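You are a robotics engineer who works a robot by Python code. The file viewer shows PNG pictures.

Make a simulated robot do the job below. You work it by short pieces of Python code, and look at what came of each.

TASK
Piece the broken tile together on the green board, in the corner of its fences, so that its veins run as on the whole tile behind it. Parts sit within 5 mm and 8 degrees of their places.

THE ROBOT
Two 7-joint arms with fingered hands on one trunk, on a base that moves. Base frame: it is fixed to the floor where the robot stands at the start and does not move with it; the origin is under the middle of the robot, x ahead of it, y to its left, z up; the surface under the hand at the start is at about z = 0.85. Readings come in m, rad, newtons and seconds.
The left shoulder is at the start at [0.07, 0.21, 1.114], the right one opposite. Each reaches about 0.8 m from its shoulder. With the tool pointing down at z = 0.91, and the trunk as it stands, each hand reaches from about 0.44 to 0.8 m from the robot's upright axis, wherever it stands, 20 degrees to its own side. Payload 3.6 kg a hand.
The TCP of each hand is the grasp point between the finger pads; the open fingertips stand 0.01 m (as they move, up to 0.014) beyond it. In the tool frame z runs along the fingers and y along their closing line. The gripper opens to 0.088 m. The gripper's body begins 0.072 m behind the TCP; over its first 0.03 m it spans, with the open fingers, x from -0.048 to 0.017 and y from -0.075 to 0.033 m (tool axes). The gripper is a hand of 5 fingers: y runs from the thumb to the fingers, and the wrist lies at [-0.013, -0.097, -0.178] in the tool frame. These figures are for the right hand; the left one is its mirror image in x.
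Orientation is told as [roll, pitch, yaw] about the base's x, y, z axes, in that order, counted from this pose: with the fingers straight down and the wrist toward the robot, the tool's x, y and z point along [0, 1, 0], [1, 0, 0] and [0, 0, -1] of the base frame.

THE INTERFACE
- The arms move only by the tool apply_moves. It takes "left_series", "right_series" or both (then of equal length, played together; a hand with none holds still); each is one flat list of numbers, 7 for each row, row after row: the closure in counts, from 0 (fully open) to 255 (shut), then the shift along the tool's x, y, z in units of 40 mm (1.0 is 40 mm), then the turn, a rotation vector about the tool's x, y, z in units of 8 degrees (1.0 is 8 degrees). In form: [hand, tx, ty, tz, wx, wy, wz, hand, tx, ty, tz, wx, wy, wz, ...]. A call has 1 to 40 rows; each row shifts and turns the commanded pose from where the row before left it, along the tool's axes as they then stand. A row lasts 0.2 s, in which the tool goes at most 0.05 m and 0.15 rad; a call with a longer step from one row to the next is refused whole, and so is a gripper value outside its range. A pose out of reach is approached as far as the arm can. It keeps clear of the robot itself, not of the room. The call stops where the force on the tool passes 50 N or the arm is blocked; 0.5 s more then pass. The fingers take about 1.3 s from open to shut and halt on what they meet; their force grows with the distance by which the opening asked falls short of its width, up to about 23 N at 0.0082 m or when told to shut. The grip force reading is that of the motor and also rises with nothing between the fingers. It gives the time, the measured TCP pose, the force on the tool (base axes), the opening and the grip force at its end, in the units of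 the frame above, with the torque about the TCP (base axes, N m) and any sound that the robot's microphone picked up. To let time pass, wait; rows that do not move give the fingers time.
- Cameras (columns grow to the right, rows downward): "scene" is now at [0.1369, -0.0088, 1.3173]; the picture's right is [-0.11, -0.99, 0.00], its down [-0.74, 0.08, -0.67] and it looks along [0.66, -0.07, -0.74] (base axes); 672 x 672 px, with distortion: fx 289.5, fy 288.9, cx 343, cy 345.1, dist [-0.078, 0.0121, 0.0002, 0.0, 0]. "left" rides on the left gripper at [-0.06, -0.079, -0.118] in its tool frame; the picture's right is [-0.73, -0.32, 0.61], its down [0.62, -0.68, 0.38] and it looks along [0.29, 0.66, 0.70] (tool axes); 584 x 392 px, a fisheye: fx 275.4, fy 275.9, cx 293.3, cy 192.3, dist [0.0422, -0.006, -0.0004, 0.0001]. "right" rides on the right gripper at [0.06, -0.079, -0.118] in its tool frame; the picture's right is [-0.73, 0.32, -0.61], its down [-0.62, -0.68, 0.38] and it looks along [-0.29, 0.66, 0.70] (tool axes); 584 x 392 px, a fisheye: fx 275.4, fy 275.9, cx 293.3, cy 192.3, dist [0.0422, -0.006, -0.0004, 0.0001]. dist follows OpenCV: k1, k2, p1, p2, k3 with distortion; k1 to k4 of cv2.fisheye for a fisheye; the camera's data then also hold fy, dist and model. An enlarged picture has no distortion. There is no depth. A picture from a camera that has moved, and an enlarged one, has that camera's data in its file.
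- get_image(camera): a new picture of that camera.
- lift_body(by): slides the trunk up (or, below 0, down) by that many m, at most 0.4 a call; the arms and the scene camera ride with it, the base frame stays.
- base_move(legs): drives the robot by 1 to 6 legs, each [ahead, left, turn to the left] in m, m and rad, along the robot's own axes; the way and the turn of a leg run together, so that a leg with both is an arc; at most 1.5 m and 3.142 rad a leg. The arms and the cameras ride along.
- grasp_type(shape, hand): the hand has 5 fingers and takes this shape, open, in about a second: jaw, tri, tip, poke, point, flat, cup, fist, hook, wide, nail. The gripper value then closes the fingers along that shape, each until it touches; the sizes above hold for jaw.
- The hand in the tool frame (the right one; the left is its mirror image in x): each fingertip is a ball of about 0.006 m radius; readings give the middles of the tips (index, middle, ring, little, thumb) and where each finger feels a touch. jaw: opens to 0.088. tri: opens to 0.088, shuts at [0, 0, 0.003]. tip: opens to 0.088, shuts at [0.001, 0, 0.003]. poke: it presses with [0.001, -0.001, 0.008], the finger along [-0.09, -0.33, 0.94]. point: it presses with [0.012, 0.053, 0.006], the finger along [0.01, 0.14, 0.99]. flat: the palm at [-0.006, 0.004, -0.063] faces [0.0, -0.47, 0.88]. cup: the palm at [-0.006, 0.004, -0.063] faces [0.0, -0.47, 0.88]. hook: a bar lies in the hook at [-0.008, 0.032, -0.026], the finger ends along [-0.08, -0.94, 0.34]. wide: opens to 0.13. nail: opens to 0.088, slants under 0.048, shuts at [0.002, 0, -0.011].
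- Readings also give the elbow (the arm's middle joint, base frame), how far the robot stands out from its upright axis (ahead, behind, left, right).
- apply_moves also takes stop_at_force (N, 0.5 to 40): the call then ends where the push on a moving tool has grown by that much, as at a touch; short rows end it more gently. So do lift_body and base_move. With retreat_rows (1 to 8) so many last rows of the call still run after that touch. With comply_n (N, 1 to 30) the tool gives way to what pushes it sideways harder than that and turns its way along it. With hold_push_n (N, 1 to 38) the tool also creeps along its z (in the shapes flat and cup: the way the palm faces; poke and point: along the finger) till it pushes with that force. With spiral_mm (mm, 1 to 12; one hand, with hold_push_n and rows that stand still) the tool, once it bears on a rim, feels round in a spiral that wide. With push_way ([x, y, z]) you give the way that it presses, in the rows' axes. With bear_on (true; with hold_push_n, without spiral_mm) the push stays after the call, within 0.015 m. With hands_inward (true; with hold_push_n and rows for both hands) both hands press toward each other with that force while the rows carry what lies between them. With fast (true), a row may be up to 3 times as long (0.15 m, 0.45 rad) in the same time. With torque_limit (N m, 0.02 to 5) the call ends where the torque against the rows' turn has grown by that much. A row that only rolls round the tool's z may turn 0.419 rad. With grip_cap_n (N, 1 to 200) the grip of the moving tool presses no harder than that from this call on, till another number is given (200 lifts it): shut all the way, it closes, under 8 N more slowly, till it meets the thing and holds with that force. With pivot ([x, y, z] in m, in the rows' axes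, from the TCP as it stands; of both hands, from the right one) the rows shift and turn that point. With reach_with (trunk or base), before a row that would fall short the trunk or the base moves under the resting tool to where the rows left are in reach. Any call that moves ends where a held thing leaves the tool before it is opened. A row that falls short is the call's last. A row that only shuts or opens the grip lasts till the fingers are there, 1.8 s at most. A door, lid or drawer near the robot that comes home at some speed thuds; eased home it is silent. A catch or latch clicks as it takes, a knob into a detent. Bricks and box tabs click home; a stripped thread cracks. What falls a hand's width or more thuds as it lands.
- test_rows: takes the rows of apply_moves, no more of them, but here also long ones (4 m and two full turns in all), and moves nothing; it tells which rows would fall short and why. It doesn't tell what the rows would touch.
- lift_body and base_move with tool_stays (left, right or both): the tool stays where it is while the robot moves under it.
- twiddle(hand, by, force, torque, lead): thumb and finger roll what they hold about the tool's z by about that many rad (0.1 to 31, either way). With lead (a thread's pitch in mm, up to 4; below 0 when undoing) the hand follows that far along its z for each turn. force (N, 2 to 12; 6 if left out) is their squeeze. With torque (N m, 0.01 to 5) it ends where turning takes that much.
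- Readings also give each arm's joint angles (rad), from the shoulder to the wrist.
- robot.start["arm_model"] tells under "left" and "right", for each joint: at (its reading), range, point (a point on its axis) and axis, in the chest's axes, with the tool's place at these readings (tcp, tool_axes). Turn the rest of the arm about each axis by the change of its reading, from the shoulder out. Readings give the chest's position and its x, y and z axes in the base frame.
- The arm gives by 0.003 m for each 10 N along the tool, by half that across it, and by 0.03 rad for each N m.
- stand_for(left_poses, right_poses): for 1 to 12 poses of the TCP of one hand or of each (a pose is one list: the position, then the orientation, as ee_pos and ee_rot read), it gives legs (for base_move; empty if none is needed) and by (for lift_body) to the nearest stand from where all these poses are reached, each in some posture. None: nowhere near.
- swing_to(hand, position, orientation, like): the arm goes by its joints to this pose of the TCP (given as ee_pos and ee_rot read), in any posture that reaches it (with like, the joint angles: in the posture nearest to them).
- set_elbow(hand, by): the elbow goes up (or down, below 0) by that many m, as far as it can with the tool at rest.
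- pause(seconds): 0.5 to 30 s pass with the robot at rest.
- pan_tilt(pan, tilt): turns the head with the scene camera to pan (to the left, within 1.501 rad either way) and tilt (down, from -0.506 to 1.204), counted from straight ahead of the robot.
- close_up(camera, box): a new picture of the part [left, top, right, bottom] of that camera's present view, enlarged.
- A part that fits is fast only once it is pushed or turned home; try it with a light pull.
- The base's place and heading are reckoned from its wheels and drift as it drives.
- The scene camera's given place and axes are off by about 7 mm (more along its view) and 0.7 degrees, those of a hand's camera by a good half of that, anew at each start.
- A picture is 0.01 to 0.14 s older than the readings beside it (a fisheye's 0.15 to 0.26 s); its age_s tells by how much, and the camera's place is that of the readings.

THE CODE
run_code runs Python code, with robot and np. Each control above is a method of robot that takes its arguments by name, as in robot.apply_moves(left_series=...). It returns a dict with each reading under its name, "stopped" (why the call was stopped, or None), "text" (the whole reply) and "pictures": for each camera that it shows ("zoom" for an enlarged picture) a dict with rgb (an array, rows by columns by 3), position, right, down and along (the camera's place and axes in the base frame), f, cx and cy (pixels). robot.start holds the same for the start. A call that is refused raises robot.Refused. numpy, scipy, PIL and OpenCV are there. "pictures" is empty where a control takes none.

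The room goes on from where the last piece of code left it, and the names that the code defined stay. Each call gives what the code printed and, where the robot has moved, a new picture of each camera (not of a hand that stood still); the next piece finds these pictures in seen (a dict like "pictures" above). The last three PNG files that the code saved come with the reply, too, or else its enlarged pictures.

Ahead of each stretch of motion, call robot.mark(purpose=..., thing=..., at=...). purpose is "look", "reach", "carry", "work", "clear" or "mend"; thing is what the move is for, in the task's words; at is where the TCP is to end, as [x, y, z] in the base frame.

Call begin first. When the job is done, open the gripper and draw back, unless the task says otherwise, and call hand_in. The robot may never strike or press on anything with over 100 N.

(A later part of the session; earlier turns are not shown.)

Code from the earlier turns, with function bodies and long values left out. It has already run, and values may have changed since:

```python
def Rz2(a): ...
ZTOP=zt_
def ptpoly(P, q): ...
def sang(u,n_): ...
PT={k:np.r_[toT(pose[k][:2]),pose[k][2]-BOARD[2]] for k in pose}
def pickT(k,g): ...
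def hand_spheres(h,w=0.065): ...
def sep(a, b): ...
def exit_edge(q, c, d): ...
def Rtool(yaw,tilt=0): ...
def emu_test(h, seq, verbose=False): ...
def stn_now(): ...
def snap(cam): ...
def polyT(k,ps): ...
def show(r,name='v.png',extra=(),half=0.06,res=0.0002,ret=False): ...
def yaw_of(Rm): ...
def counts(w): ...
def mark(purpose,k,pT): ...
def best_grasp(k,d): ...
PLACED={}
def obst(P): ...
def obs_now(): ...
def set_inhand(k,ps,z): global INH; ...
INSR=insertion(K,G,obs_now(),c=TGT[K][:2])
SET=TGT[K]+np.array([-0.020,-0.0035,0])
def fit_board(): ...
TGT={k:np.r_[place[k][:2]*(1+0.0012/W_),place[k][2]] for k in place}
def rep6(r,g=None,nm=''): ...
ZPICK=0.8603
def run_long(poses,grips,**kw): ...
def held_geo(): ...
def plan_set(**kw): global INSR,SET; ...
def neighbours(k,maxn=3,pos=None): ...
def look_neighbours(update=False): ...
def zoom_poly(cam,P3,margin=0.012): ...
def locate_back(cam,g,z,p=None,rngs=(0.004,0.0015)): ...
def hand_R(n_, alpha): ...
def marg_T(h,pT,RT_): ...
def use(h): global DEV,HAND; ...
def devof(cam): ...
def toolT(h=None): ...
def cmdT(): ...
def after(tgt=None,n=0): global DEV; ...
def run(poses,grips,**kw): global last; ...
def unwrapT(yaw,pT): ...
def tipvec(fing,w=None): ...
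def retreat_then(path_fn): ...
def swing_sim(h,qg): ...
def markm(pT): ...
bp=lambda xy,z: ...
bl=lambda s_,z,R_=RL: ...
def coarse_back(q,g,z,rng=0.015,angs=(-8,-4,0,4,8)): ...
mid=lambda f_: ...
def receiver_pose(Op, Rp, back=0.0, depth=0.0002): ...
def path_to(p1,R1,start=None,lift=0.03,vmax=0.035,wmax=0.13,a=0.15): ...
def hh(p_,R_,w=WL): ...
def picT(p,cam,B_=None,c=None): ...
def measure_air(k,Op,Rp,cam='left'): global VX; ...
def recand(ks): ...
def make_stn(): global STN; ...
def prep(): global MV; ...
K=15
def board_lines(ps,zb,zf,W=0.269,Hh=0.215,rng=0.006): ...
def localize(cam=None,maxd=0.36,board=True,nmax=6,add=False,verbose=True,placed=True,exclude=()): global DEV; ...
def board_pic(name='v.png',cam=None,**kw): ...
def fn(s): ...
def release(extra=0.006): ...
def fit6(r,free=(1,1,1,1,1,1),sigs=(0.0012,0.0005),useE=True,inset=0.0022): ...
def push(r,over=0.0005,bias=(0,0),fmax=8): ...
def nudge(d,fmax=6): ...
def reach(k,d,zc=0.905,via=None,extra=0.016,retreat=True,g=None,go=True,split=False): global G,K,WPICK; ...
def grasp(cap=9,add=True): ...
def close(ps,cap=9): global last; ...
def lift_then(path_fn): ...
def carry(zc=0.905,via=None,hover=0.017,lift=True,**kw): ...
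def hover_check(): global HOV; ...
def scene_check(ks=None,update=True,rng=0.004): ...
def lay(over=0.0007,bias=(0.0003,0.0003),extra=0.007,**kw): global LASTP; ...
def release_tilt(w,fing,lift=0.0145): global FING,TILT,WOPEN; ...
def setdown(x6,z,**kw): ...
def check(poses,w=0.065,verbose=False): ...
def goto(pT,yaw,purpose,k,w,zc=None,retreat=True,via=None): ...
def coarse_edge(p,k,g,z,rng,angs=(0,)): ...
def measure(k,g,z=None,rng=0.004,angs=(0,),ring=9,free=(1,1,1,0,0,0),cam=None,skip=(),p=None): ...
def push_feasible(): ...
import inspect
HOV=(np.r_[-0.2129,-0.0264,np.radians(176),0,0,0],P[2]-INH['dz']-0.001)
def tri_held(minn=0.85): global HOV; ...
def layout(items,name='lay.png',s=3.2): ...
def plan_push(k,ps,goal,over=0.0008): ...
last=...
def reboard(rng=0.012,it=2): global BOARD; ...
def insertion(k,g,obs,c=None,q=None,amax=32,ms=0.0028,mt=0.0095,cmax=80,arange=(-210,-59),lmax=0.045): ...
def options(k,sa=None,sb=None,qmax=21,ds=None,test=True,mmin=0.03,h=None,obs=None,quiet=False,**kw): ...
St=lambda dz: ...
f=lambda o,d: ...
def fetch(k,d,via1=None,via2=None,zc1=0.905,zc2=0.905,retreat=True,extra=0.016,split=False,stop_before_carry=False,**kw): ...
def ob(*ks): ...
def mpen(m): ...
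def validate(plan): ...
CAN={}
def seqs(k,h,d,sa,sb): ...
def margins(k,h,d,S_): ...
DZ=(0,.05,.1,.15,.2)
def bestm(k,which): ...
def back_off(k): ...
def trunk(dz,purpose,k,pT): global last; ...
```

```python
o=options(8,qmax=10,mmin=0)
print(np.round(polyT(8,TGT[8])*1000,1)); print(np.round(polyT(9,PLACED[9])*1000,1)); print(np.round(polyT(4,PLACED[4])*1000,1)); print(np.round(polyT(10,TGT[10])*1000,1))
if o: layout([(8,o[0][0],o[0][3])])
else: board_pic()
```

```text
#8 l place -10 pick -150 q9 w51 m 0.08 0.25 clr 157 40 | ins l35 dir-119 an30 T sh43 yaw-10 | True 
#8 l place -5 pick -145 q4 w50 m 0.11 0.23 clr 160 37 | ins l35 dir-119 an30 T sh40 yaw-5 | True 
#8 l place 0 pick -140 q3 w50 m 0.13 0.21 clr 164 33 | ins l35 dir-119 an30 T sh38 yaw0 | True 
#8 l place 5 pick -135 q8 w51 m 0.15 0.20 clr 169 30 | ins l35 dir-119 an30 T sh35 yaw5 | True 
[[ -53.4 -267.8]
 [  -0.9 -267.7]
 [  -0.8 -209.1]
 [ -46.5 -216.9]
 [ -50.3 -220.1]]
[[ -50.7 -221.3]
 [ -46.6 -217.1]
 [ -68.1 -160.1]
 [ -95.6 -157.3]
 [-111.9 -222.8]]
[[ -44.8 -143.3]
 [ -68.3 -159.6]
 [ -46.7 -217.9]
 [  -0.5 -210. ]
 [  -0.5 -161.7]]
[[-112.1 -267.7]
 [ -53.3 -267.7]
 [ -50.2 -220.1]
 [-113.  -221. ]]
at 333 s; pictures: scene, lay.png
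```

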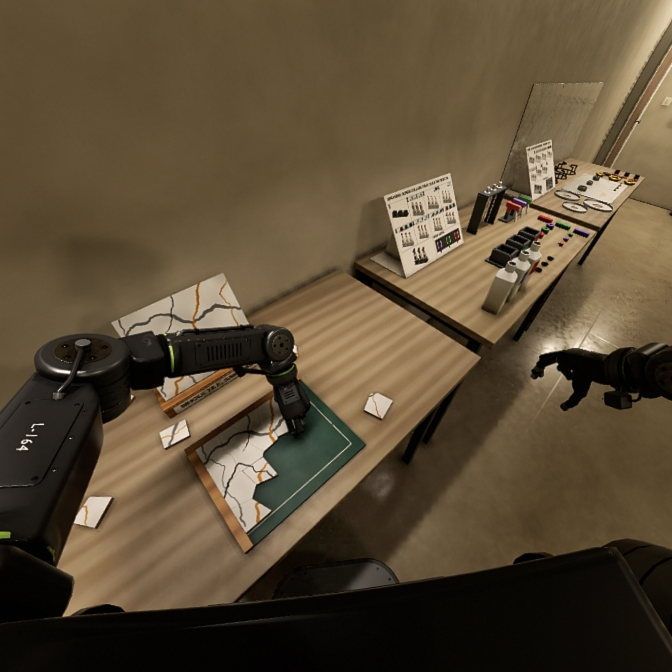

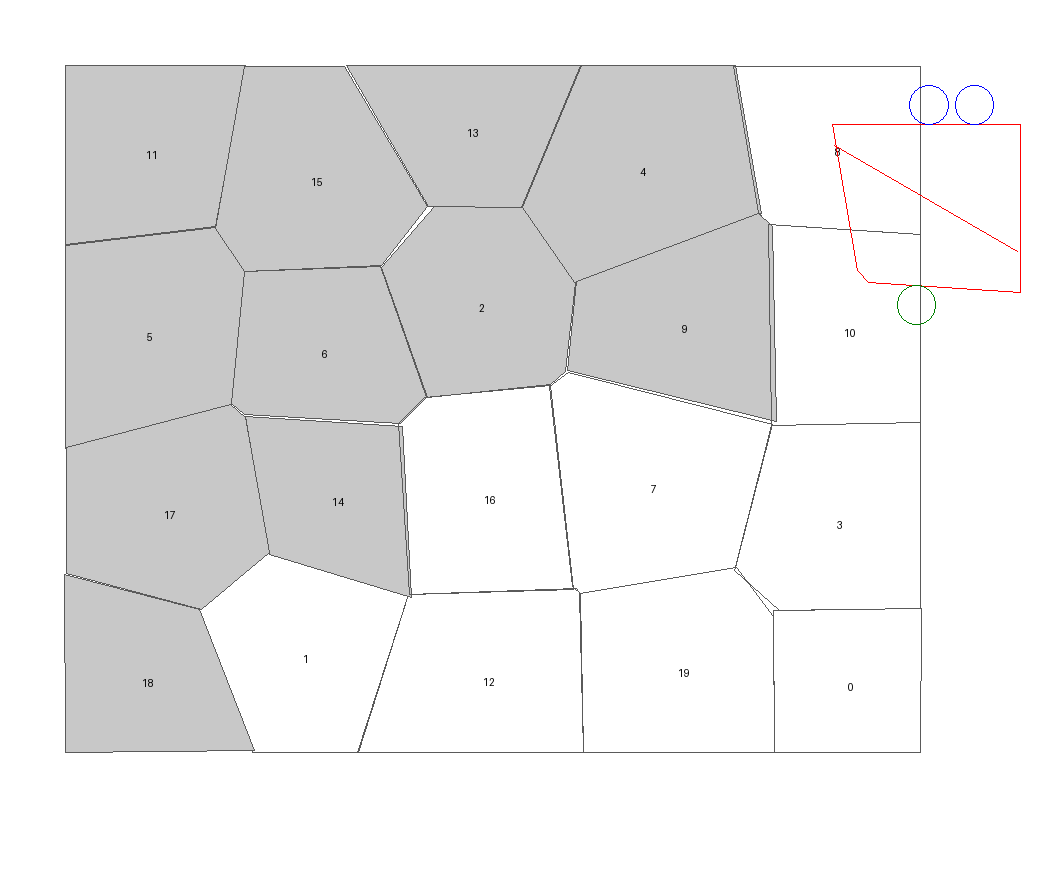

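```python
def plan_set(fixed=None,**kw):
    global SET,INSR
    if fixed is None: INSR=insertion(K,held_geo(),obs_now(),c=TGT[K][:2],**kw)
    else:
        off,a,fing=fixed; off=np.array(off); i,P_,nn,em=exit_edge(polyT(K,TGT[K]),TGT[K][:2],np.array([np.cos(np.radians(a)),np.sin(np.radians(a))]))
        INSR=dict(d=off/np.linalg.norm(off),l=np.linalg.norm(off),an=abs(sang(off/np.linalg.norm(off),nn)),fing=fing,edge=i,nn=nn,P=P_); g=held_geo(); tips=g['tips']+TGT[K][:2]+off+np.array([g['u'],g['u'],-g['u']])*0.003
        print('clear: shard %.1f tips %.1f'%(min(sep(o,polyT(K,TGT[K])+off) for o in obs_now())*1000,min(ptpoly(tips,o)[0].min() for o in obs_now())*1000))
    SET=TGT[K]+np.r_[INSR['d']*INSR['l'],0]
    print('set-down %.0f mm towards %.0f deg, %.0f off normal, %s pushes'%(INSR['l']*1000,np.degrees(np.arctan2(INSR['d'][1],INSR['d'][0])),INSR['an'],'fingers' if INSR['fing'] else 'thumb'))
KW8=dict(fixed=((-0.018,-0.0085),180,False))
LASTP=9
print(fetch(8,5,via1=(-0.04,0.02),via2=(-0.04,0.0),**KW8)); print(last['left_joint angles'])
```

```text
grasp w 51.2 l 0 an [-5. -5. -9.] pick yaw -135
t 337.5 n19 | err mm [-0.3  2.4  2.2] mrad [ 1 -1  1] | F [-0.5, -1.0, -0.6] gap 0.0659 grip 0.0 touch []
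loc 7 8 12 dev [-1.1  1.1 -0.6] rms 0.70 z 0.8810
target #8 [ 24.9 220.7] 15.3 ncc 0.98 dz 0.0 edges [0, 1, 2, 4] diff mm/deg 0.0 -0.2 -0.2
correction mm [-1.3 -2. ] deg -0.3
t 339.6 n7 STOP stopped in row 7 (left hand): the force on the tool changed by as much| err mm [-1.5  1.4  1. ] mrad [ 0  1 -5] | F [0.7, -0.8, 2.6] gap 0.0664 grip 0.1 touch [1]
t 341.1 n0 |  | F [0.4, 0.3, 3.4] gap 0.0472 grip 8.9 touch [0, 1, 4]
w 0.0512 [[-0.0071, 0.0241, 0.0035], [0.0085, 0.0268, 0.0073], [-0.002, -0.0298, 0.0051]]
loc 7 dev [-0.7  0.7  0.4] rms 0.12 z 0.8606
gripped #8 [ 25.4 221.8] 16.0 ncc 0.94 dz 1.4 edges [0, 1, 4] diff mm/deg 0.5 1.0 0.8
tilt [1.2 1.1] inh [-0.7 -0.2] dz 0.5
scene: 9:(1.1 -1.8 0.5) 4:(0.4 -0.9 0.1) | not seen: []
clear: shard 1.4 tips 7.4
set-down 20 mm towards -155 deg, 29 off normal, thumb pushes
t 346.5 n24 | err mm [-0.7 -1.2  1.2] mrad [0 1 4] | F [1.1, 0.6, -1.1] gap 0.0454 grip 8.8 touch [0, 1, 4]
loc 16 p9 p4 p2 top wr dev [-0.9 -0.2  1.4] rms 0.24 z 0.8860
held #8 [ -41.6 -249.5] 156.7 ncc 0.99 dz -1.7 edges [0, 1, 4] diff mm/deg 1.1 -0.1 1.3
tilt [-1.2  0.6]
no view from scene 0.23
clear: shard 1.4 tips 8.6
set-down 20 mm towards -155 deg, 29 off normal, thumb pushes
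push yaw 3 (from 3)
check n=5 clear 100 mm reach ok
True
[1.449, 0.195, -2.096, 1.532, 0.908, -1.415, 2.318]
at 347 s; pictures: scene, left, v.png
```

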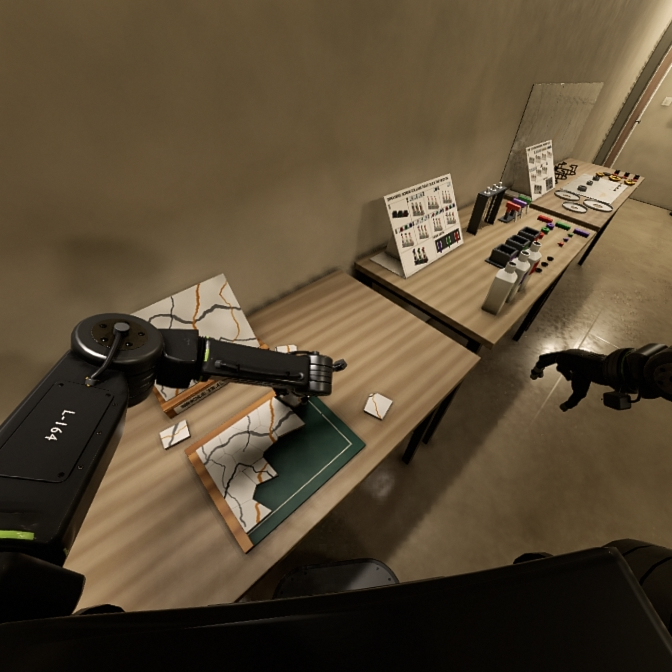

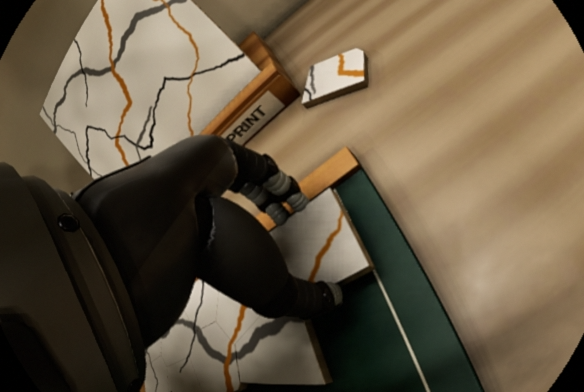

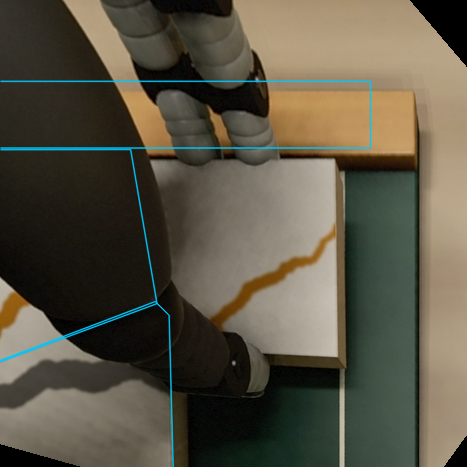

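```python
src=inspect.getsource(plan_push).replace("(0.002*np.sin(np.pi*f_) if abs(yy-y)>0.4 else 0)-1e-4","(0.003*min(1,3*np.sin(np.pi*f_)) if abs(yy-y)>0.4 or gap<-0.003 else 0)-1e-4")
def define(src,name):
    import linecache
    fn='<def_%s_%d>'%(name,len(src)); linecache.cache[fn]=(len(src),None,src.splitlines(True),fn); exec(compile(src,fn,'exec'),globals())
define(src,'plan_push')
def push_from(r,a,over=0.0007,bias=(0,0),fmax=6):
    """a second push, on the edge that faces the way a (deg)"""
    INSR['edge']=exit_edge(polyT(K,TGT[K]),TGT[K][:2],np.array([np.cos(np.radians(a)),np.sin(np.radians(a))]))[0]
    return push(r,over,bias,fmax)
KW8=dict(fixed=((-0.0195,-0.0108),180,False))
ok=lay(over=0.0006,bias=(0.0003,-0.0062),**KW8); print(ok)
```

```text
clear: shard 3.4 tips 10.1
set-down 22 mm towards -151 deg, 33 off normal, thumb pushes
correction [-3.5 -2.1] z 0.8689
t 348.8 n9 STOP stopped in row 9 (left hand): the force on the tool changed by as much| err mm [-0.8 -0.8  3.1] mrad [-2  0  7] | F [0.5, 0.6, 0.3] gap 0.0446 grip 8.8 touch [0, 1, 4]
loc 16 p9 p4 p2 top wr dev [-0.  -0.6  1.2] rms 0.21 z 0.8686
t 351.2 n5 | err mm [-0.8  0.   1.1] mrad [ 2  0 -3] | F [0.2, -0.8, 0.0] gap 0.0581 grip 0.1 touch []
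loc 16 p9 p4 p2 top wr dev [0.4 0.2 1.1] rms 0.28 z 0.8764
released #8 [ -44.8 -251.9] 154.8 ncc 0.94 dz 0.0 edges [0, 1, 4] diff mm/deg 0.3 -0.3 -0.7
dz 0.3  ball z 9.2  other tip clear 16.3
push 20.1 mm, -18 deg off normal, corner 20.0 mm, gap 4.8, side shift 4.6, yaw change 0.0
t 353.4 n9 | err mm [-1.4 -0.5 -0.7] mrad [-2 -4  2] | F [-0.7, 0.6, 0.9] gap 0.0588 grip 0.1 touch [4]
loc 16 p9 p4 p2 wr dev [-0.8 -0.3 -0.2] rms 0.20 z 0.8757
pushed #8 [ -25.1 -247.3] 155.6 ncc 0.94 dz 0.0 edges [0, 1, 4] diff mm/deg 0.5 -6.5 0.1
tip gap [1.9] ball z [8.3]
neighbours vs record: 4:(0.0 0.1 -0.1) 9:(-0.1 -0.0 0.0)
True
at 353 s; pictures: scene, left, v.png
```

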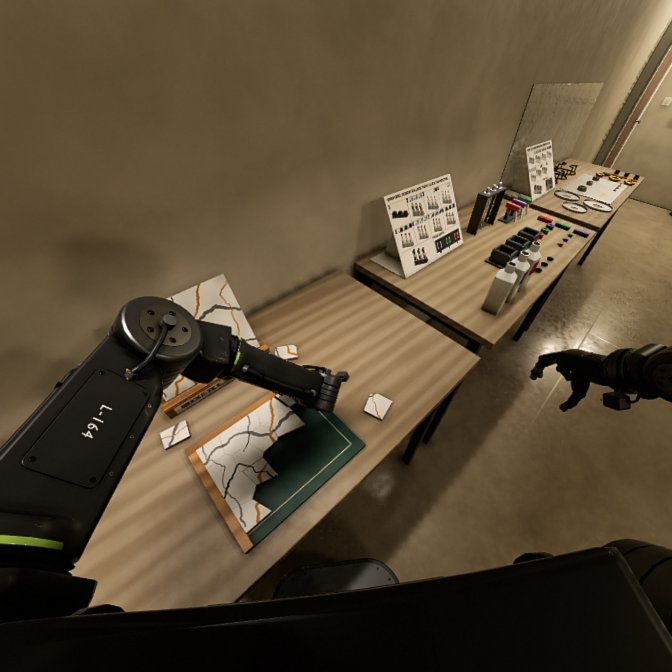

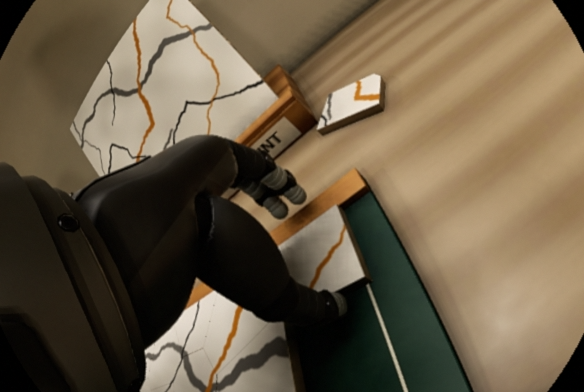

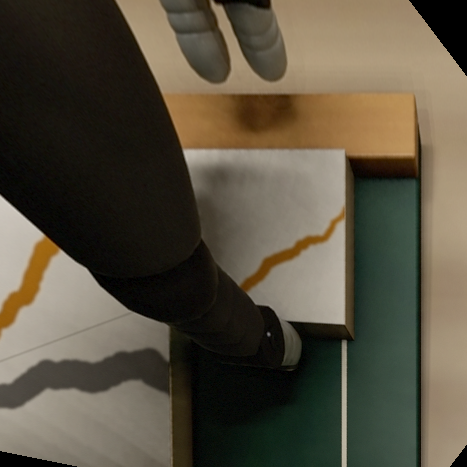

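```python
r=dict(pose=PLACED[8].copy())
r=push_from(r,-90,over=0.0007,bias=(0.0007,0.0)); print(r is not None)
```

```text
push 6.5 mm, 2 deg off normal, corner 25.5 mm, gap -27.5, side shift 33.4, yaw change 0.0
t 357.2 n14 | err mm [-0.4  0.2 -0.7] mrad [5 2 1] | F [0.0, -0.6, 0.4] gap 0.0581 grip 0.1 touch [4]
loc 16 p4 dev [-0.2 -1.4  0.5] rms 0.15 z 0.8754
pushed #8 [ -25.2 -241.7] 155.7 ncc 1.00 dz 0.0 edges [0, 1, 4] diff mm/deg 0.4 -0.9 0.2
tip gap [-0.4] ball z [8.4]
neighbours vs record: 4:(0.1 0.1 -0.0)
True
at 357 s; pictures: scene, left, v.png
```

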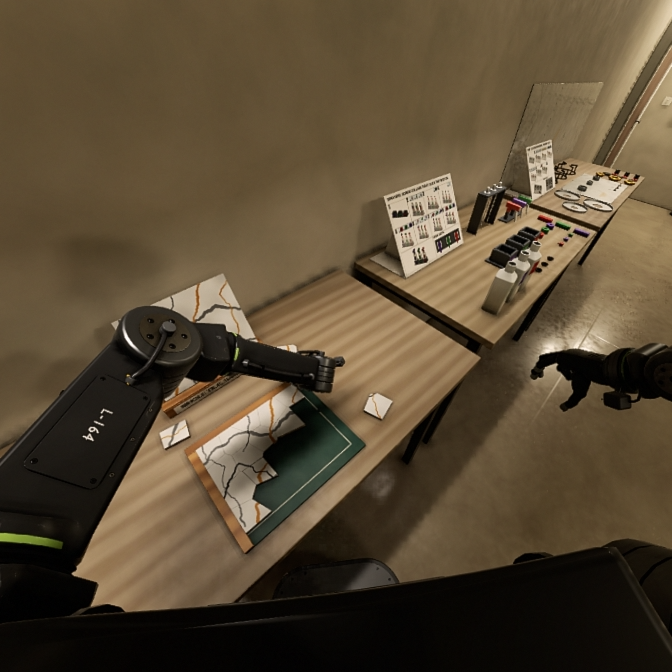

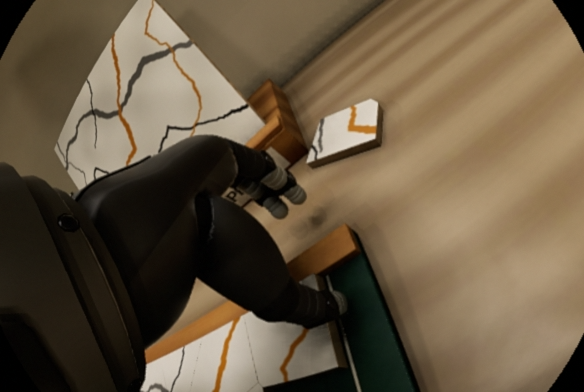

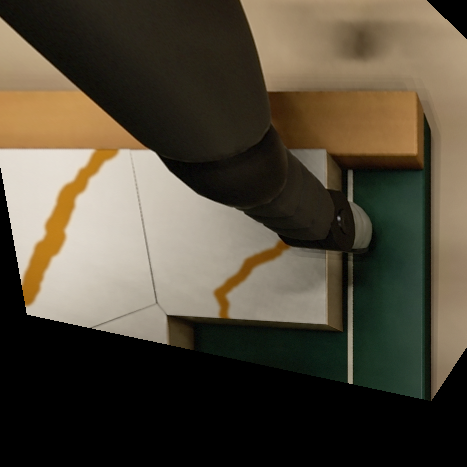

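```python
def ret_dir():
    q=polyT(K,PLACED[K]); i=INSR['edge']; a,b=q[i],q[(i+1)%len(q)]; t=(b-a)/np.linalg.norm(b-a); return np.array([t[1],-t[0],0])
def retreat_then(path_fn):
    """leave the pushed shard: first straight back from its edge until the tips are free, then straight up, only then on"""
    P,Rm=toolT(); u=ret_dir()
    ps=[(P+u*a+[0,0,b],Rm) for a,b in ((0.003,0),(0.0065,0.0003),(0.008,0.004),(0.008,0.012),(0.008,0.022))]
    return ps+path_fn(ps[-1])
def back_off(k):
    P,Rm=toolT(); u=ret_dir(); ps=[(P+u*a+[0,0,b],Rm) for a,b in ((0.003,0),(0.0065,0.0003),(0.008,0.004))]
    mark('clear',k,ps[-1][0]); run(ps,counts(WOPEN))
print(ret_dir())
options(10,qmax=12)
g=best_grasp(10,-5); p,y=pickT(10,g); sp=hand_spheres('left',g['w']+.016); Pw=np.r_[p,ZPICK]+sp[:,:3]@Rtool(y).T; c=obst(Pw)-sp[:,3]
for i in np.argsort(c)[:5]: print(np.round(sp[i],3),np.round(Pw[i],3),round(c[i]*1000,1))
print(reach(10,-5,via=(-0.05,-0.03),go=False))
p_=robot.close_up(camera='scene',box=[140,340,260,460])
```

```text
[ 0.00364864 -0.99999334  0.        ]
#10 l place -10 pick -107 q11 w61 m 0.59 0.20 clr 10 135 | ins l20 dir-165 an13 T sh15 yaw-10 | False ([0], 'row 2: joint 3 at its end (1 is at the shoulder); short by 0.083 m and 0.541 rad')
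#10 l place -5 pick -102 q6 w60 m 0.63 0.19 clr 9 139 | ins l20 dir-165 an13 T sh12 yaw-5 | False ([0], 'row 2: joint 3 at its end (1 is at the shoulder); short by 0.08 m and 0.506 rad')
#10 l place 0 pick -97 q3 w60 m 0.67 0.18 clr 8 142 | ins l20 dir-165 an13 T sh8 yaw0 | True 
#10 l place 5 pick -92 q8 w61 m 0.70 0.17 clr 7 146 | ins l20 dir-165 an13 T sh5 yaw5 | False ([0], 'row 2: joint 3 at its end (1 is at the shoulder); short by 0.059 m and 0.332 rad')
#10 l place 175 pick 77 q6 w60 m 0.04 0.08 clr 45 132 | ins l20 dir-165 an13 F sh12 yaw181 | True 
[ 0.037  0.012 -0.043  0.012] [0.109 0.001 0.903] 9.3
[ 0.031 -0.008 -0.047  0.008] [0.108 0.022 0.907] 18.1
[ 0.024  0.018 -0.036  0.012] [ 0.095 -0.002  0.896] 19.2
[ 0.021 -0.006 -0.043  0.008] [0.098 0.022 0.903] 23.6
[ 0.014  0.    -0.085  0.036] [0.09  0.018 0.945] 30.3
grasp w 61.0 l 0 an [1. 1. 6.] pick yaw -103
check n=22 clear 23 mm reach ok
False
at 357 s; pictures: scene, 2112_zoom.png
```

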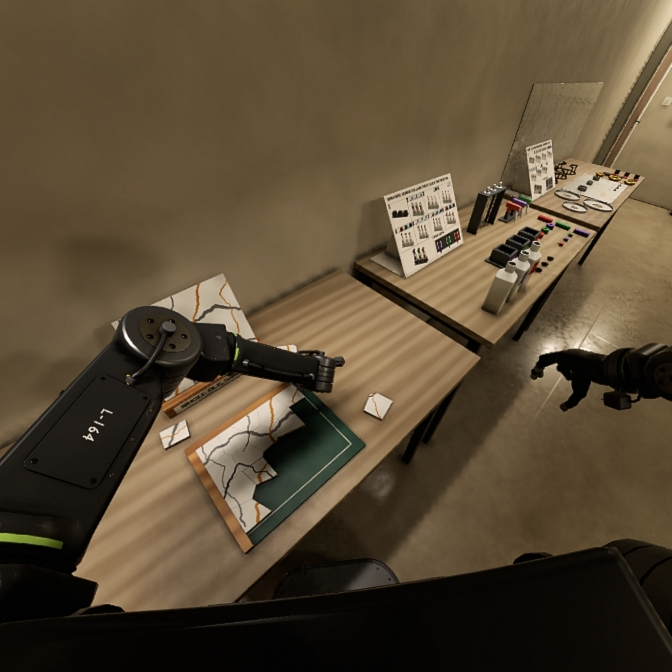

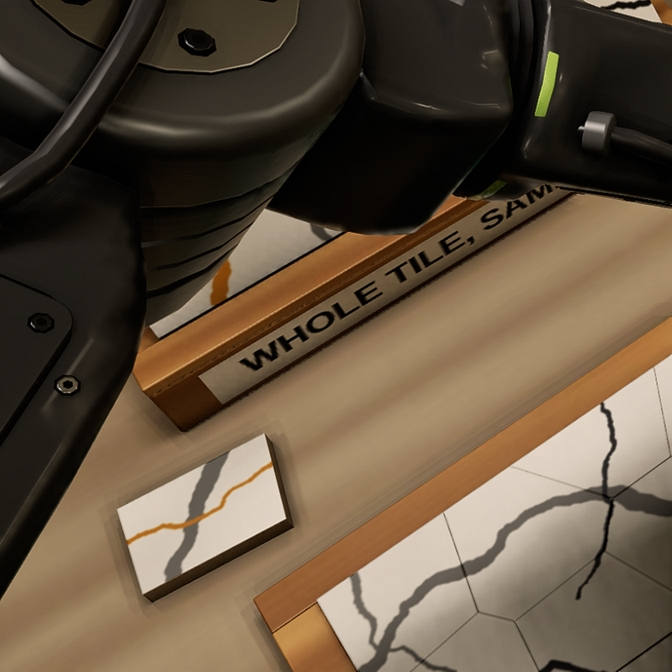

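```python
LASTP=8
print(fetch(10,-3,via1=(-0.05,-0.03),via2=(-0.03,-0.05))); print(last['left_joint angles'])
```

```text
grasp w 60.9 l 0 an [-1. -1.  4.] pick yaw -101
check n=22 clear 23 mm reach ok
t 362.1 n22 | err mm [-1.6  1.7 -1.2] mrad [-12   4  -3] | F [-0.3, -0.5, -0.3] gap 0.0762 grip 0.1 touch []
loc p11 p5 p15 dev [-0.7 -0.4  0.2] rms 0.40 z 0.8771
target #10 [75.6 19.6] 15.2 ncc 0.91 dz 0.0 edges [0, 1, 3] diff mm/deg -0.4 -1.0 -0.2
correction mm [ 0.9 -2.1] deg -0.1
t 364.0 n7 | err mm [0.3 0.5 0.2] mrad [ 2 -7  2] | F [0.2, 0.0, 2.4] gap 0.0761 grip 0.1 touch [1]
t 366.3 n0 |  | F [-0.6, -1.6, 2.9] gap 0.0580 grip 9.7 touch [0, 1, 4]
w 0.0609 [[-0.0081, 0.0319, 0.0051], [0.0086, 0.03, 0.0046], [0.0, -0.0329, 0.0037]]
loc p11 p5 p15 dev [-1.2  0.5  0.6] rms 0.15 z 0.8596
gripped #10 [76.3 18.2] 17.2 ncc 0.79 dz -3.6 edges [] diff mm/deg 0.7 -1.4 2.0
tilt [9.3 2.1] inh [ 1.4 -0.8] dz 4.5
False
[1.314, 1.18, -2.007, 1.468, 2.416, -0.59, -1.477]
at 366 s; pictures: scene, left, v.png
```

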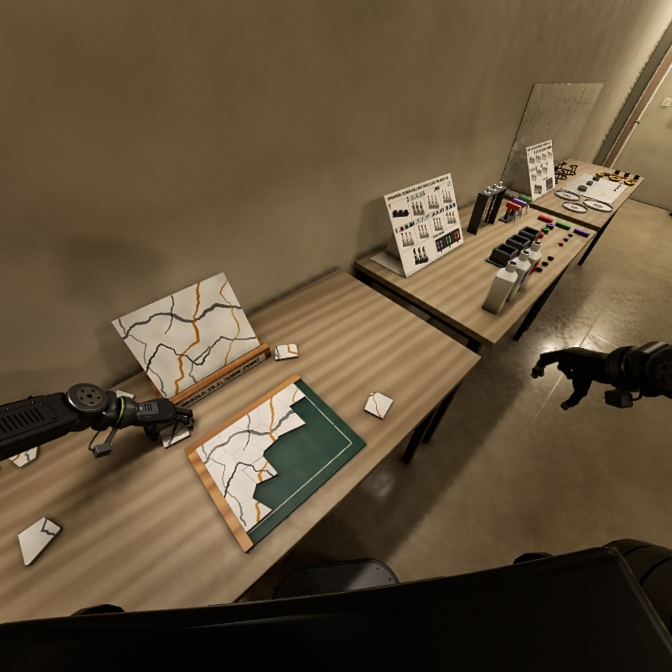

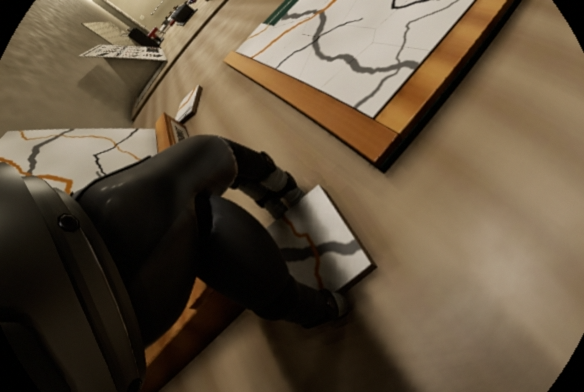

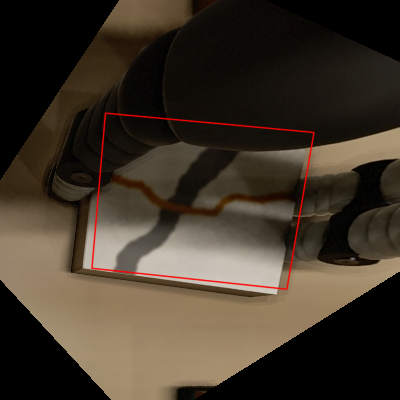

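```python
snap('scene')
for cam in ('scene','left'):
    r=measure(K,PT[10],ZTOP,0.004,angs=(-3,0,3),cam=cam); rep6(r,PT[10],cam)
show(r,res=0.0002); rl=r; print(last['left_fingertips'])
```

```text
scene #10 [75.8 20.6] 15.6 ncc 0.91 dz 0.0 edges [0, 1, 2, 3] diff mm/deg -0.2 0.0 0.1
left #10 [75.3 20.5] 15.9 ncc 0.91 dz 0.0 edges [0, 1, 3] diff mm/deg -0.7 -0.1 0.4
[[-0.0071, 0.0325, 0.004], [0.0085, 0.0329, 0.0032], [0.0213, -0.0067, -0.0506], [0.0298, -0.0062, -0.0539], [0.0004, -0.0368, 0.0028]]
at 366 s; pictures: v.png
```

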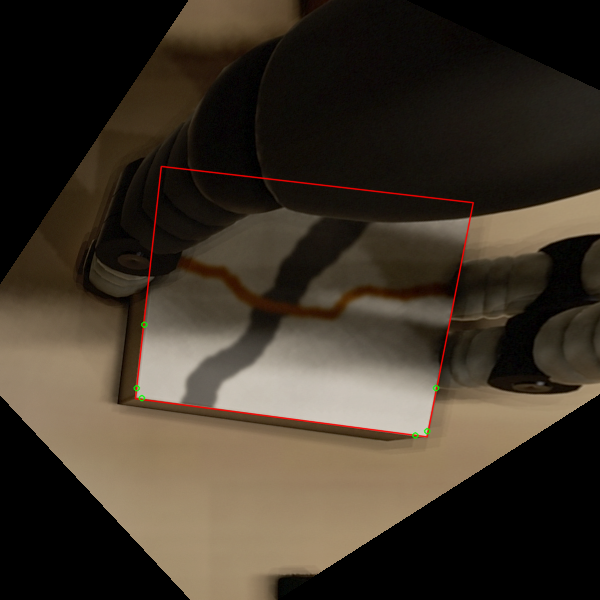

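```python
set_inhand(K,rl['pose'],ZTOP); scene_check([8,9,4])
def bring(zc=0.905,via=None,lift=True,**kw):
    if not carry(zc,via,lift=lift,**kw): return False
    ok=hover_check(); tri_held(); set_inhand(K,HOV[0][:3],HOV[1]); plan_set(**kw); okp=push_feasible(); board_pic(polys=obs_now()); return ok and okp
print(bring(0.905,(-0.03,-0.05)))
```

```text
scene: 8:(0.5 -0.8 0.2) 9:(0.5 -1.1 1.0) 4:(0.3 -0.9 0.1) | not seen: []
set-down 21 mm towards -165 deg, 14 off normal, thumb pushes
check n=19 clear 9 mm reach ok
t 370.8 n19 | err mm [-3.2 -0.7  0.7] mrad [-1  6 -6] | F [0.6, -0.1, -0.3] gap 0.0575 grip 9.3 touch [0, 1, 4]
loc 16 wr dev [-1.1 -0.2  1. ] rms 0.36 z 0.8857
held #10 [-105.  -248.9] 112.5 ncc 0.96 dz -1.0 edges [0, 1, 3] diff mm/deg -0.6 0.2 -0.6
tilt [-1.   1.2]
no view from scene 0.67
set-down 23 mm towards -168 deg, 11 off normal, thumb pushes
push yaw -3 (from -3)
check n=5 clear 149 mm reach ok
True
at 371 s; pictures: scene, left, v.png
```

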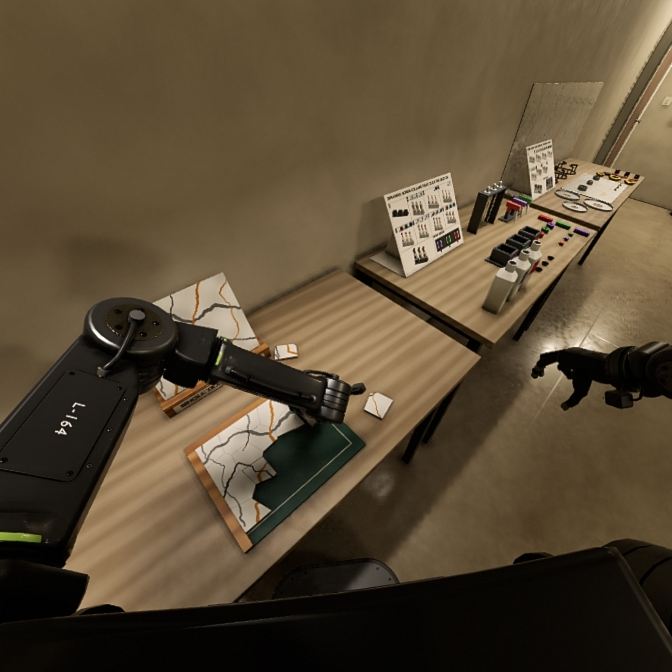

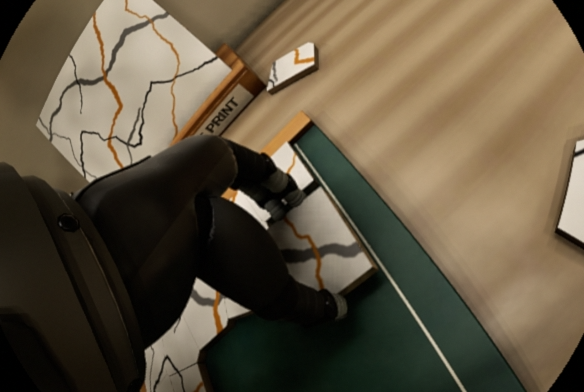

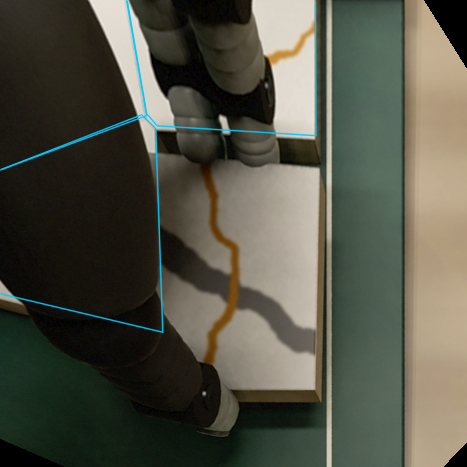

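```python
print(lay(over=0.0010,bias=(0.0005,0.0002)))
```

```text
set-down 23 mm towards -168 deg, 11 off normal, thumb pushes
correction [0.5 0. ] z 0.8686
t 373.1 n9 STOP stopped in row 9 (left hand): the force on the tool changed by as much| err mm [ 1.2 -1.   1.8] mrad [ 9 -6 -1] | F [-0.7, 0.3, 0.4] gap 0.0575 grip 8.6 touch [0, 1, 4]
loc 16 p9 p8 wr dev [-0.8 -0.1  1.6] rms 0.61 z 0.8675
t 375.5 n5 | err mm [-3.9 -0.8  0.7] mrad [-5  2 10] | F [0.4, -0.5, -0.6] gap 0.0718 grip 0.0 touch []
loc 16 p8 wr dev [-1.4 -0.9  2.5] rms 0.37 z 0.8766
released #10 [-103.  -249.6] 112.9 ncc 1.00 dz 0.0 edges [0, 1, 2, 3] diff mm/deg 1.5 -0.7 -0.5
dz -0.0  ball z 8.5  other tip clear 15.5
push 22.2 mm, -15 deg off normal, corner 15.2 mm, gap 5.6, side shift 12.7, yaw change 0.0
t 378.3 n11 | err mm [-1.5  0.3  0.4] mrad [ 4 -5 -1] | F [-0.1, 0.1, 0.4] gap 0.0721 grip 0.0 touch [4]
loc 16 p9 wr dev [-0.7 -1.   1.2] rms 0.21 z 0.8774
pushed #10 [ -81.4 -244.6] 113.9 ncc 0.97 dz 0.0 edges [0, 3] diff mm/deg 0.7 -0.8 0.5
tip gap [0.8] ball z [9.5]
neighbours vs record: 9:(-0.1 0.2 -0.8)
True
at 378 s; pictures: scene, left, v.png
```

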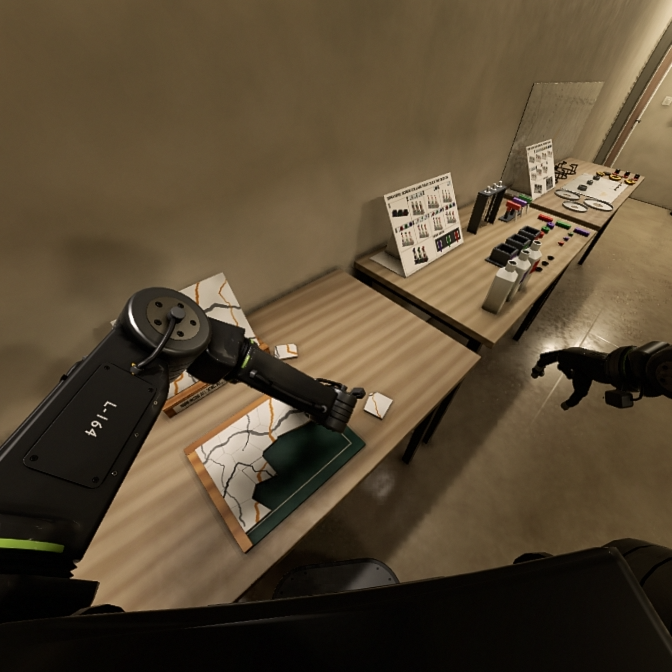

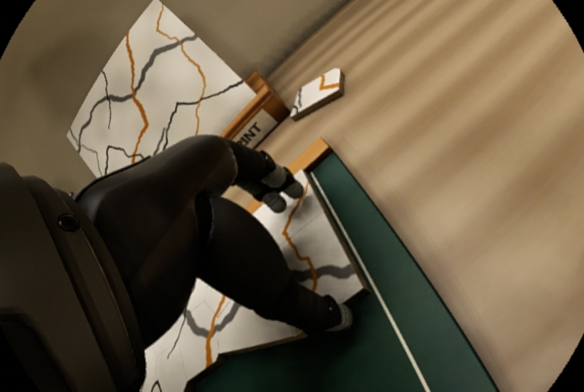

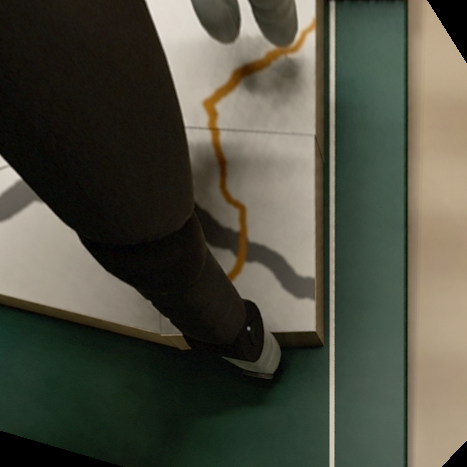

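```python
def leg_to(stn):
    s_=stn_now(); d=Rz2(-s_[2])@(np.array(stn[:2])-s_[:2]); t=stn[2]-s_[2]
    if abs(t)>1e-4: d=np.linalg.solve(np.array([[np.sin(t),np.cos(t)-1],[1-np.cos(t),np.sin(t)]])/t,d)
    return [float(d[0]),float(d[1]),float(t)]
for b in ((-.60,-.02,0),(-.60,-.06,4),(-.58,-.04,0)):
    print('==',b)
    Sz=np.array([[b[0],b[1],np.radians(b[2]),z] for z in DZ])
    for key in CAN:
        if key[0] in (1,16,12,7,19) and CAN[key][0]['q']<(11.5 if key[0] in(1,7) else 5):
            a,c=margins(*key,Sz); m=c if key[0]==1 else np.minimum(a,c)
            if key[0]==1 and (key[1]!='left' or abs(key[2])>20): continue
            if m.max()>0.15:
                oks=[]
                for s_ in Sz:
                    s1,s2=seqs(*key,s_,s_); oks.append(int(emu_test(key[1],([] if key[0]==1 else s1)+s2)[0]))
                print(key,'q%d w%d l%d an%d'%(CAN[key][0]['q'],CAN[key][0]['w']*1000,CAN[key][1]['l']*1000,CAN[key][1]['an']),np.round(m,2),oks)
board_pic(cam='scene')
```

```text
== (-0.6, -0.02, 0)
(1, 'left', -10) q9 w58 l37 an29 [0.33 0.29 0.26 0.24 0.24] [1, 1, 1, 1, 1]
(16, 'right', 95) q1 w49 l19 an13 [ 0.36  0.31  0.21 -0.05 -0.5 ] [1, 1, 1, 1, 0]
(7, 'left', -95) q11 w61 l21 an10 [0.41 0.4  0.37 0.32 0.2 ] [1, 1, 1, 1, 1]
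(19, 'right', 5) q4 w54 l18 an12 [-0.01  0.03  0.1   0.21  0.31] [0, 1, 1, 1, 1]
(19, 'right', 90) q1 w60 l18 an0 [0.04 0.13 0.22 0.29 0.35] [1, 1, 1, 1, 1]
(19, 'right', 95) q4 w60 l18 an0 [0.01 0.1  0.19 0.25 0.31] [1, 1, 1, 1, 1]
== (-0.6, -0.06, 4)
(1, 'left', -10) q9 w58 l37 an29 [0.32 0.31 0.27 0.25 0.25] [1, 1, 1, 1, 1]
(16, 'right', 95) q1 w49 l19 an13 [ 0.38  0.38  0.33  0.21 -0.19] [1, 1, 1, 1, 0]
(7, 'left', -95) q11 w61 l21 an10 [0.44 0.43 0.4  0.33 0.17] [1, 1, 1, 1, 1]
(19, 'right', 5) q4 w54 l18 an12 [-0.04 -0.    0.07  0.18  0.24] [0, 0, 1, 1, 1]
(19, 'right', 90) q1 w60 l18 an0 [0.06 0.17 0.27 0.36 0.43] [1, 1, 1, 1, 1]
(19, 'right', 95) q4 w60 l18 an0 [0.03 0.14 0.23 0.32 0.39] [1, 1, 1, 1, 1]
== (-0.58, -0.04, 0)
(1, 'left', -10) q9 w58 l37 an29 [0.28 0.28 0.22 0.2  0.2 ] [1, 1, 1, 1, 1]
(16, 'right', 95) q1 w49 l19 an13 [ 0.4   0.4   0.36  0.25 -0.17] [1, 1, 1, 1, 1]
(12, 'left', -175) q4 w50 l18 an7 [0.06 0.11 0.16 0.16 0.1 ] [1, 1, 1, 1, 1]
(7, 'left', -95) q11 w61 l21 an10 [0.5  0.49 0.47 0.43 0.37] [1, 1, 1, 1, 1]
(19, 'right', 5) q4 w54 l18 an12 [-0.07 -0.03  0.05  0.15  0.24] [0, 0, 1, 1, 1]
(19, 'right', 90) q1 w60 l18 an0 [0.06 0.16 0.25 0.34 0.41] [1, 1, 1, 1, 1]
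(19, 'right', 95) q4 w60 l18 an0 [0.03 0.13 0.22 0.3  0.37] [1, 1, 1, 1, 1]
at 378 s; pictures: scene, v.png
```

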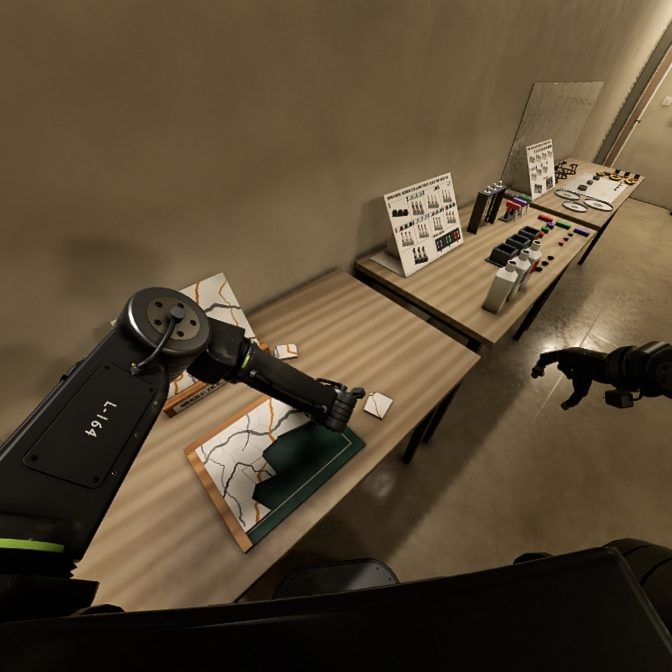

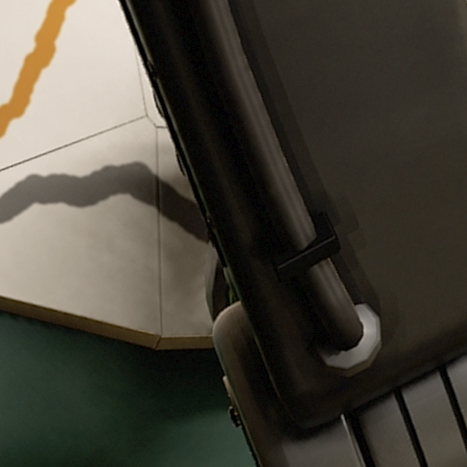

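```python
def table_at(b,ks,qm=12,mm=0.1):
    print('==',b); Sz=np.array([[b[0],b[1],np.radians(b[2]),z] for z in DZ])
    for key in CAN:
        if key[0] in ks and CAN[key][0]['q']<qm:
            a,c=margins(*key,Sz); m=np.minimum(a,c)
            if m.max()>mm:
                oks=[]
                for s_ in Sz:
                    s1,s2=seqs(*key,s_,s_); oks.append(int(emu_test(key[1],s1+s2)[0]))
                i_=CAN[key][1]; print(key,'q%d w%d l%d an%d %s sh%d'%(CAN[key][0]['q'],CAN[key][0]['w']*1000,i_['l']*1000,i_['an'],'F' if i_['fing'] else 'T',i_['shift']*1000),np.round(m,2),oks)
table_at((-.58,-.04,0),(12,19)); table_at((-.51,.15,-37),(3,0,12,19))
board_pic(cam='scene')
```

```text
== (-0.58, -0.04, 0)
(12, 'left', -180) q1 w50 l18 an0 F sh3 [0.02 0.08 0.12 0.12 0.05] [1, 1, 1, 1, 0]
(12, 'left', -175) q4 w50 l18 an7 F sh3 [0.06 0.11 0.16 0.16 0.1 ] [1, 1, 1, 1, 1]
(12, 'left', -170) q9 w50 l18 an9 F sh3 [0.1  0.15 0.2  0.2  0.16] [1, 1, 1, 1, 0]
(12, 'left', -100) q11 w61 l18 an11 F sh3 [-0.01  0.11  0.22  0.3   0.37] [1, 1, 1, 1, 0]
(19, 'right', 0) q9 w54 l18 an12 T sh6 [-0.07 -0.03  0.05  0.15  0.19] [0, 0, 0, 1, 1]
(19, 'right', 5) q4 w54 l18 an12 T sh4 [-0.07 -0.03  0.05  0.15  0.24] [0, 0, 1, 1, 1]
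(19, 'right', 10) q9 w54 l18 an12 T sh2 [-0.07 -0.03  0.05  0.15  0.28] [0, 0, 1, 1, 1]
(19, 'right', 80) q11 w61 l18 an10 T sh3 [0.11 0.22 0.33 0.42 0.49] [1, 1, 1, 1, 1]
(19, 'right', 85) q6 w60 l18 an7 T sh3 [0.09 0.19 0.29 0.38 0.45] [1, 1, 1, 1, 1]
(19, 'right', 90) q1 w60 l18 an0 T sh3 [0.06 0.16 0.25 0.34 0.41] [1, 1, 1, 1, 1]
(19, 'right', 95) q4 w60 l18 an0 T sh4 [0.03 0.13 0.22 0.3  0.37] [1, 1, 1, 1, 1]
(19, 'right', 100) q9 w61 l18 an0 T sh7 [0.01 0.1  0.18 0.27 0.34] [1, 1, 1, 1, 1]
== (-0.51, 0.15, -37)
(12, 'left', -180) q1 w50 l18 an0 F sh3 [-0.13 -0.09 -0.01  0.08  0.11] [0, 0, 0, 0, 0]
(12, 'left', 170) q11 w51 l18 an7 F sh3 [-0.07 -0.03  0.04  0.13  0.17] [0, 0, 0, 0, 0]
(12, 'left', 175) q6 w50 l18 an7 F sh2 [-0.1  -0.06  0.02  0.1   0.14] [0, 0, 0, 0, 0]
(19, 'right', -100) q11 w61 l18 an10 F sh3 [0.13 0.12 0.12 0.11 0.11] [1, 1, 0, 0, 0]
(19, 'right', -95) q6 w60 l18 an7 F sh3 [0.14 0.13 0.12 0.12 0.12] [1, 1, 0, 0, 0]
(19, 'right', -90) q1 w60 l18 an0 F sh3 [0.15 0.14 0.13 0.12 0.12] [1, 1, 0, 0, 0]
(19, 'right', -85) q4 w60 l18 an0 F sh4 [0.16 0.15 0.13 0.13 0.13] [1, 1, 0, 0, 0]
(19, 'right', -80) q9 w61 l18 an0 F sh7 [0.17 0.16 0.14 0.14 0.14] [1, 1, 0, 0, 0]
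(19, 'right', 0) q9 w54 l18 an12 T sh6 [0.31 0.34 0.4  0.49 0.41] [1, 1, 1, 1, 1]
(19, 'right', 5) q4 w54 l18 an12 T sh4 [0.33 0.36 0.42 0.48 0.37] [1, 1, 1, 1, 1]
(19, 'right', 10) q9 w54 l18 an12 T sh2 [0.35 0.39 0.45 0.45 0.33] [1, 1, 1, 1, 1]
(3, 'left', -100) q9 w53 l18 an9 F sh3 [ 0.24  0.13 -0.   -0.43 -0.5 ] [1, 1, 1, 0, 0]
(3, 'left', -95) q9 w53 l18 an9 F sh3 [ 0.29  0.24  0.11 -0.39 -0.5 ] [1, 1, 1, 0, 0]
(0, 'left', -95) q5 w46 l18 an9 F sh3 [ 0.19  0.1  -0.29 -0.48 -0.5 ] [1, 1, 0, 0, 0]
(0, 'left', -90) q0 w45 l18 an9 F sh5 [ 0.25  0.18 -0.07 -0.39 -0.49] [1, 1, 1, 0, 0]
(0, 'left', -85) q5 w46 l18 an9 F sh7 [ 0.31  0.25  0.14 -0.29 -0.48] [1, 1, 1, 0, 0]
(0, 'left', -80) q10 w46 l18 an9 F sh10 [ 0.35  0.3   0.2  -0.09 -0.46] [1, 1, 1, 1, 0]
at 378 s; pictures: scene, v.png
```

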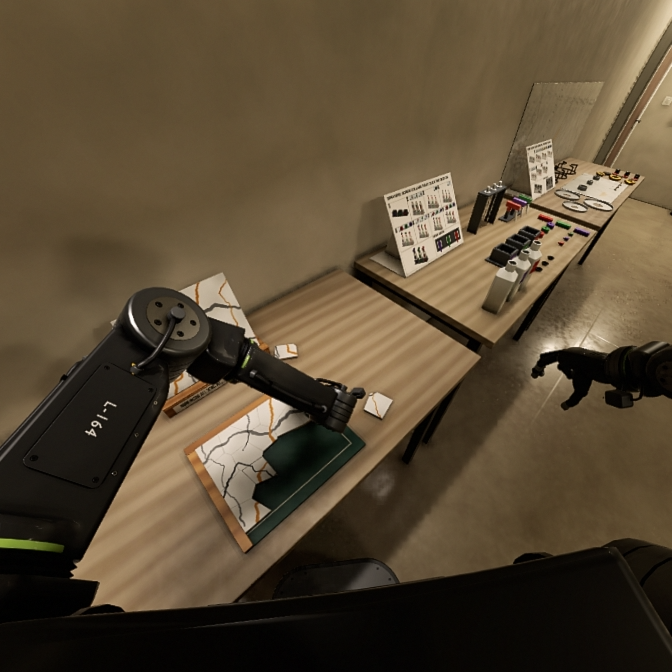

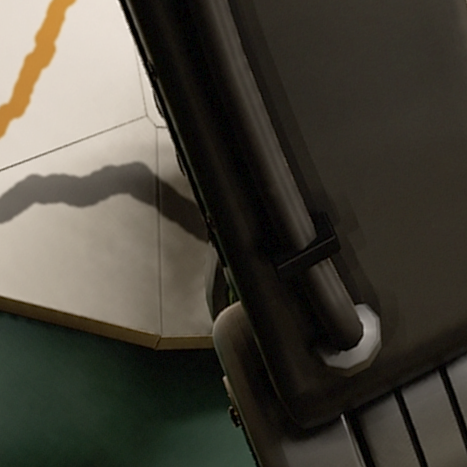

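```python
src=inspect.getsource(reach).replace("go=True,split=False):","go=True,split=False,short=(0,0)):").replace("transit(np.r_[p,0.878],y,zc,via,start=s_)","transit(np.r_[p+short,0.878],y,zc,via,start=s_)")
define(src,'reach')
src=inspect.getsource(close).replace("    set_inhand(K,r['pose']","    if r['ncc']<0.9 or len(r['E'])<2:\n        r=measure(K,ps,ZTOP,0.005,angs=(-6,-3,0,3,6)); rep6(r,ps,'gripped, flat')\n    set_inhand(K,r['pose']")
define(src,'close')
LASTP=10
ok=reach(1,-10,via=(0.0,0.12),extra=0.014,short=np.array([-0.004,0])); print(ok)
if ok: ok=grasp(); print(ok)
scene_check([10,8,9]); print(last['left_joint angles'])
```

```text
grasp w 58.8 l 0 an [-7. -7. 10.] pick yaw -7
check n=26 clear 17 mm reach ok
t 384.9 n26 | err mm [-1.8 -0.3 -4.4] mrad [-3  2 -2] | F [-0.3, 0.1, -0.1] gap 0.0749 grip 0.1 touch []
True
loc 1 0 3 dev [-0.5 -1.   0.4] rms 0.38 z 0.8741
target #1 [265.  318.5] 15.6 ncc 1.00 dz 0.0 edges [1, 2, 3] diff mm/deg -0.1 0.0 0.1
correction mm [4.7 0.4] deg 0.2
t 386.9 n7 | err mm [-1.9  0.   1. ] mrad [-1 -1 -4] | F [-0.4, 0.1, 2.2] gap 0.0748 grip 6.2 touch [1, 4]
t 388.2 n0 |  | F [-0.5, 0.1, 1.0] gap 0.0559 grip 8.9 touch [0, 1, 4]
w 0.0588 [[-0.0071, 0.0296, 0.0038], [0.0082, 0.0305, 0.0026], [0.0, -0.0314, 0.0032]]
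loc 0 3 dev [-0.1 -0.4  0.1] rms 0.35 z 0.8601
gripped #1 [264.8 318.5] 16.2 ncc 1.00 dz 0.8 edges [1, 2, 3] diff mm/deg -0.2 0.1 0.6
tilt [-0.8 -0.9] inh [3.  0.6] dz 0.6
True
scene: 10:(0.5 -1.0 0.4) 8:(0.6 -0.8 0.2) 9:(0.5 -1.2 0.8) | not seen: []
[0.955, 1.306, -1.73, 0.829, 2.246, -0.279, -0.291]
at 388 s; pictures: scene, left, v.png
```

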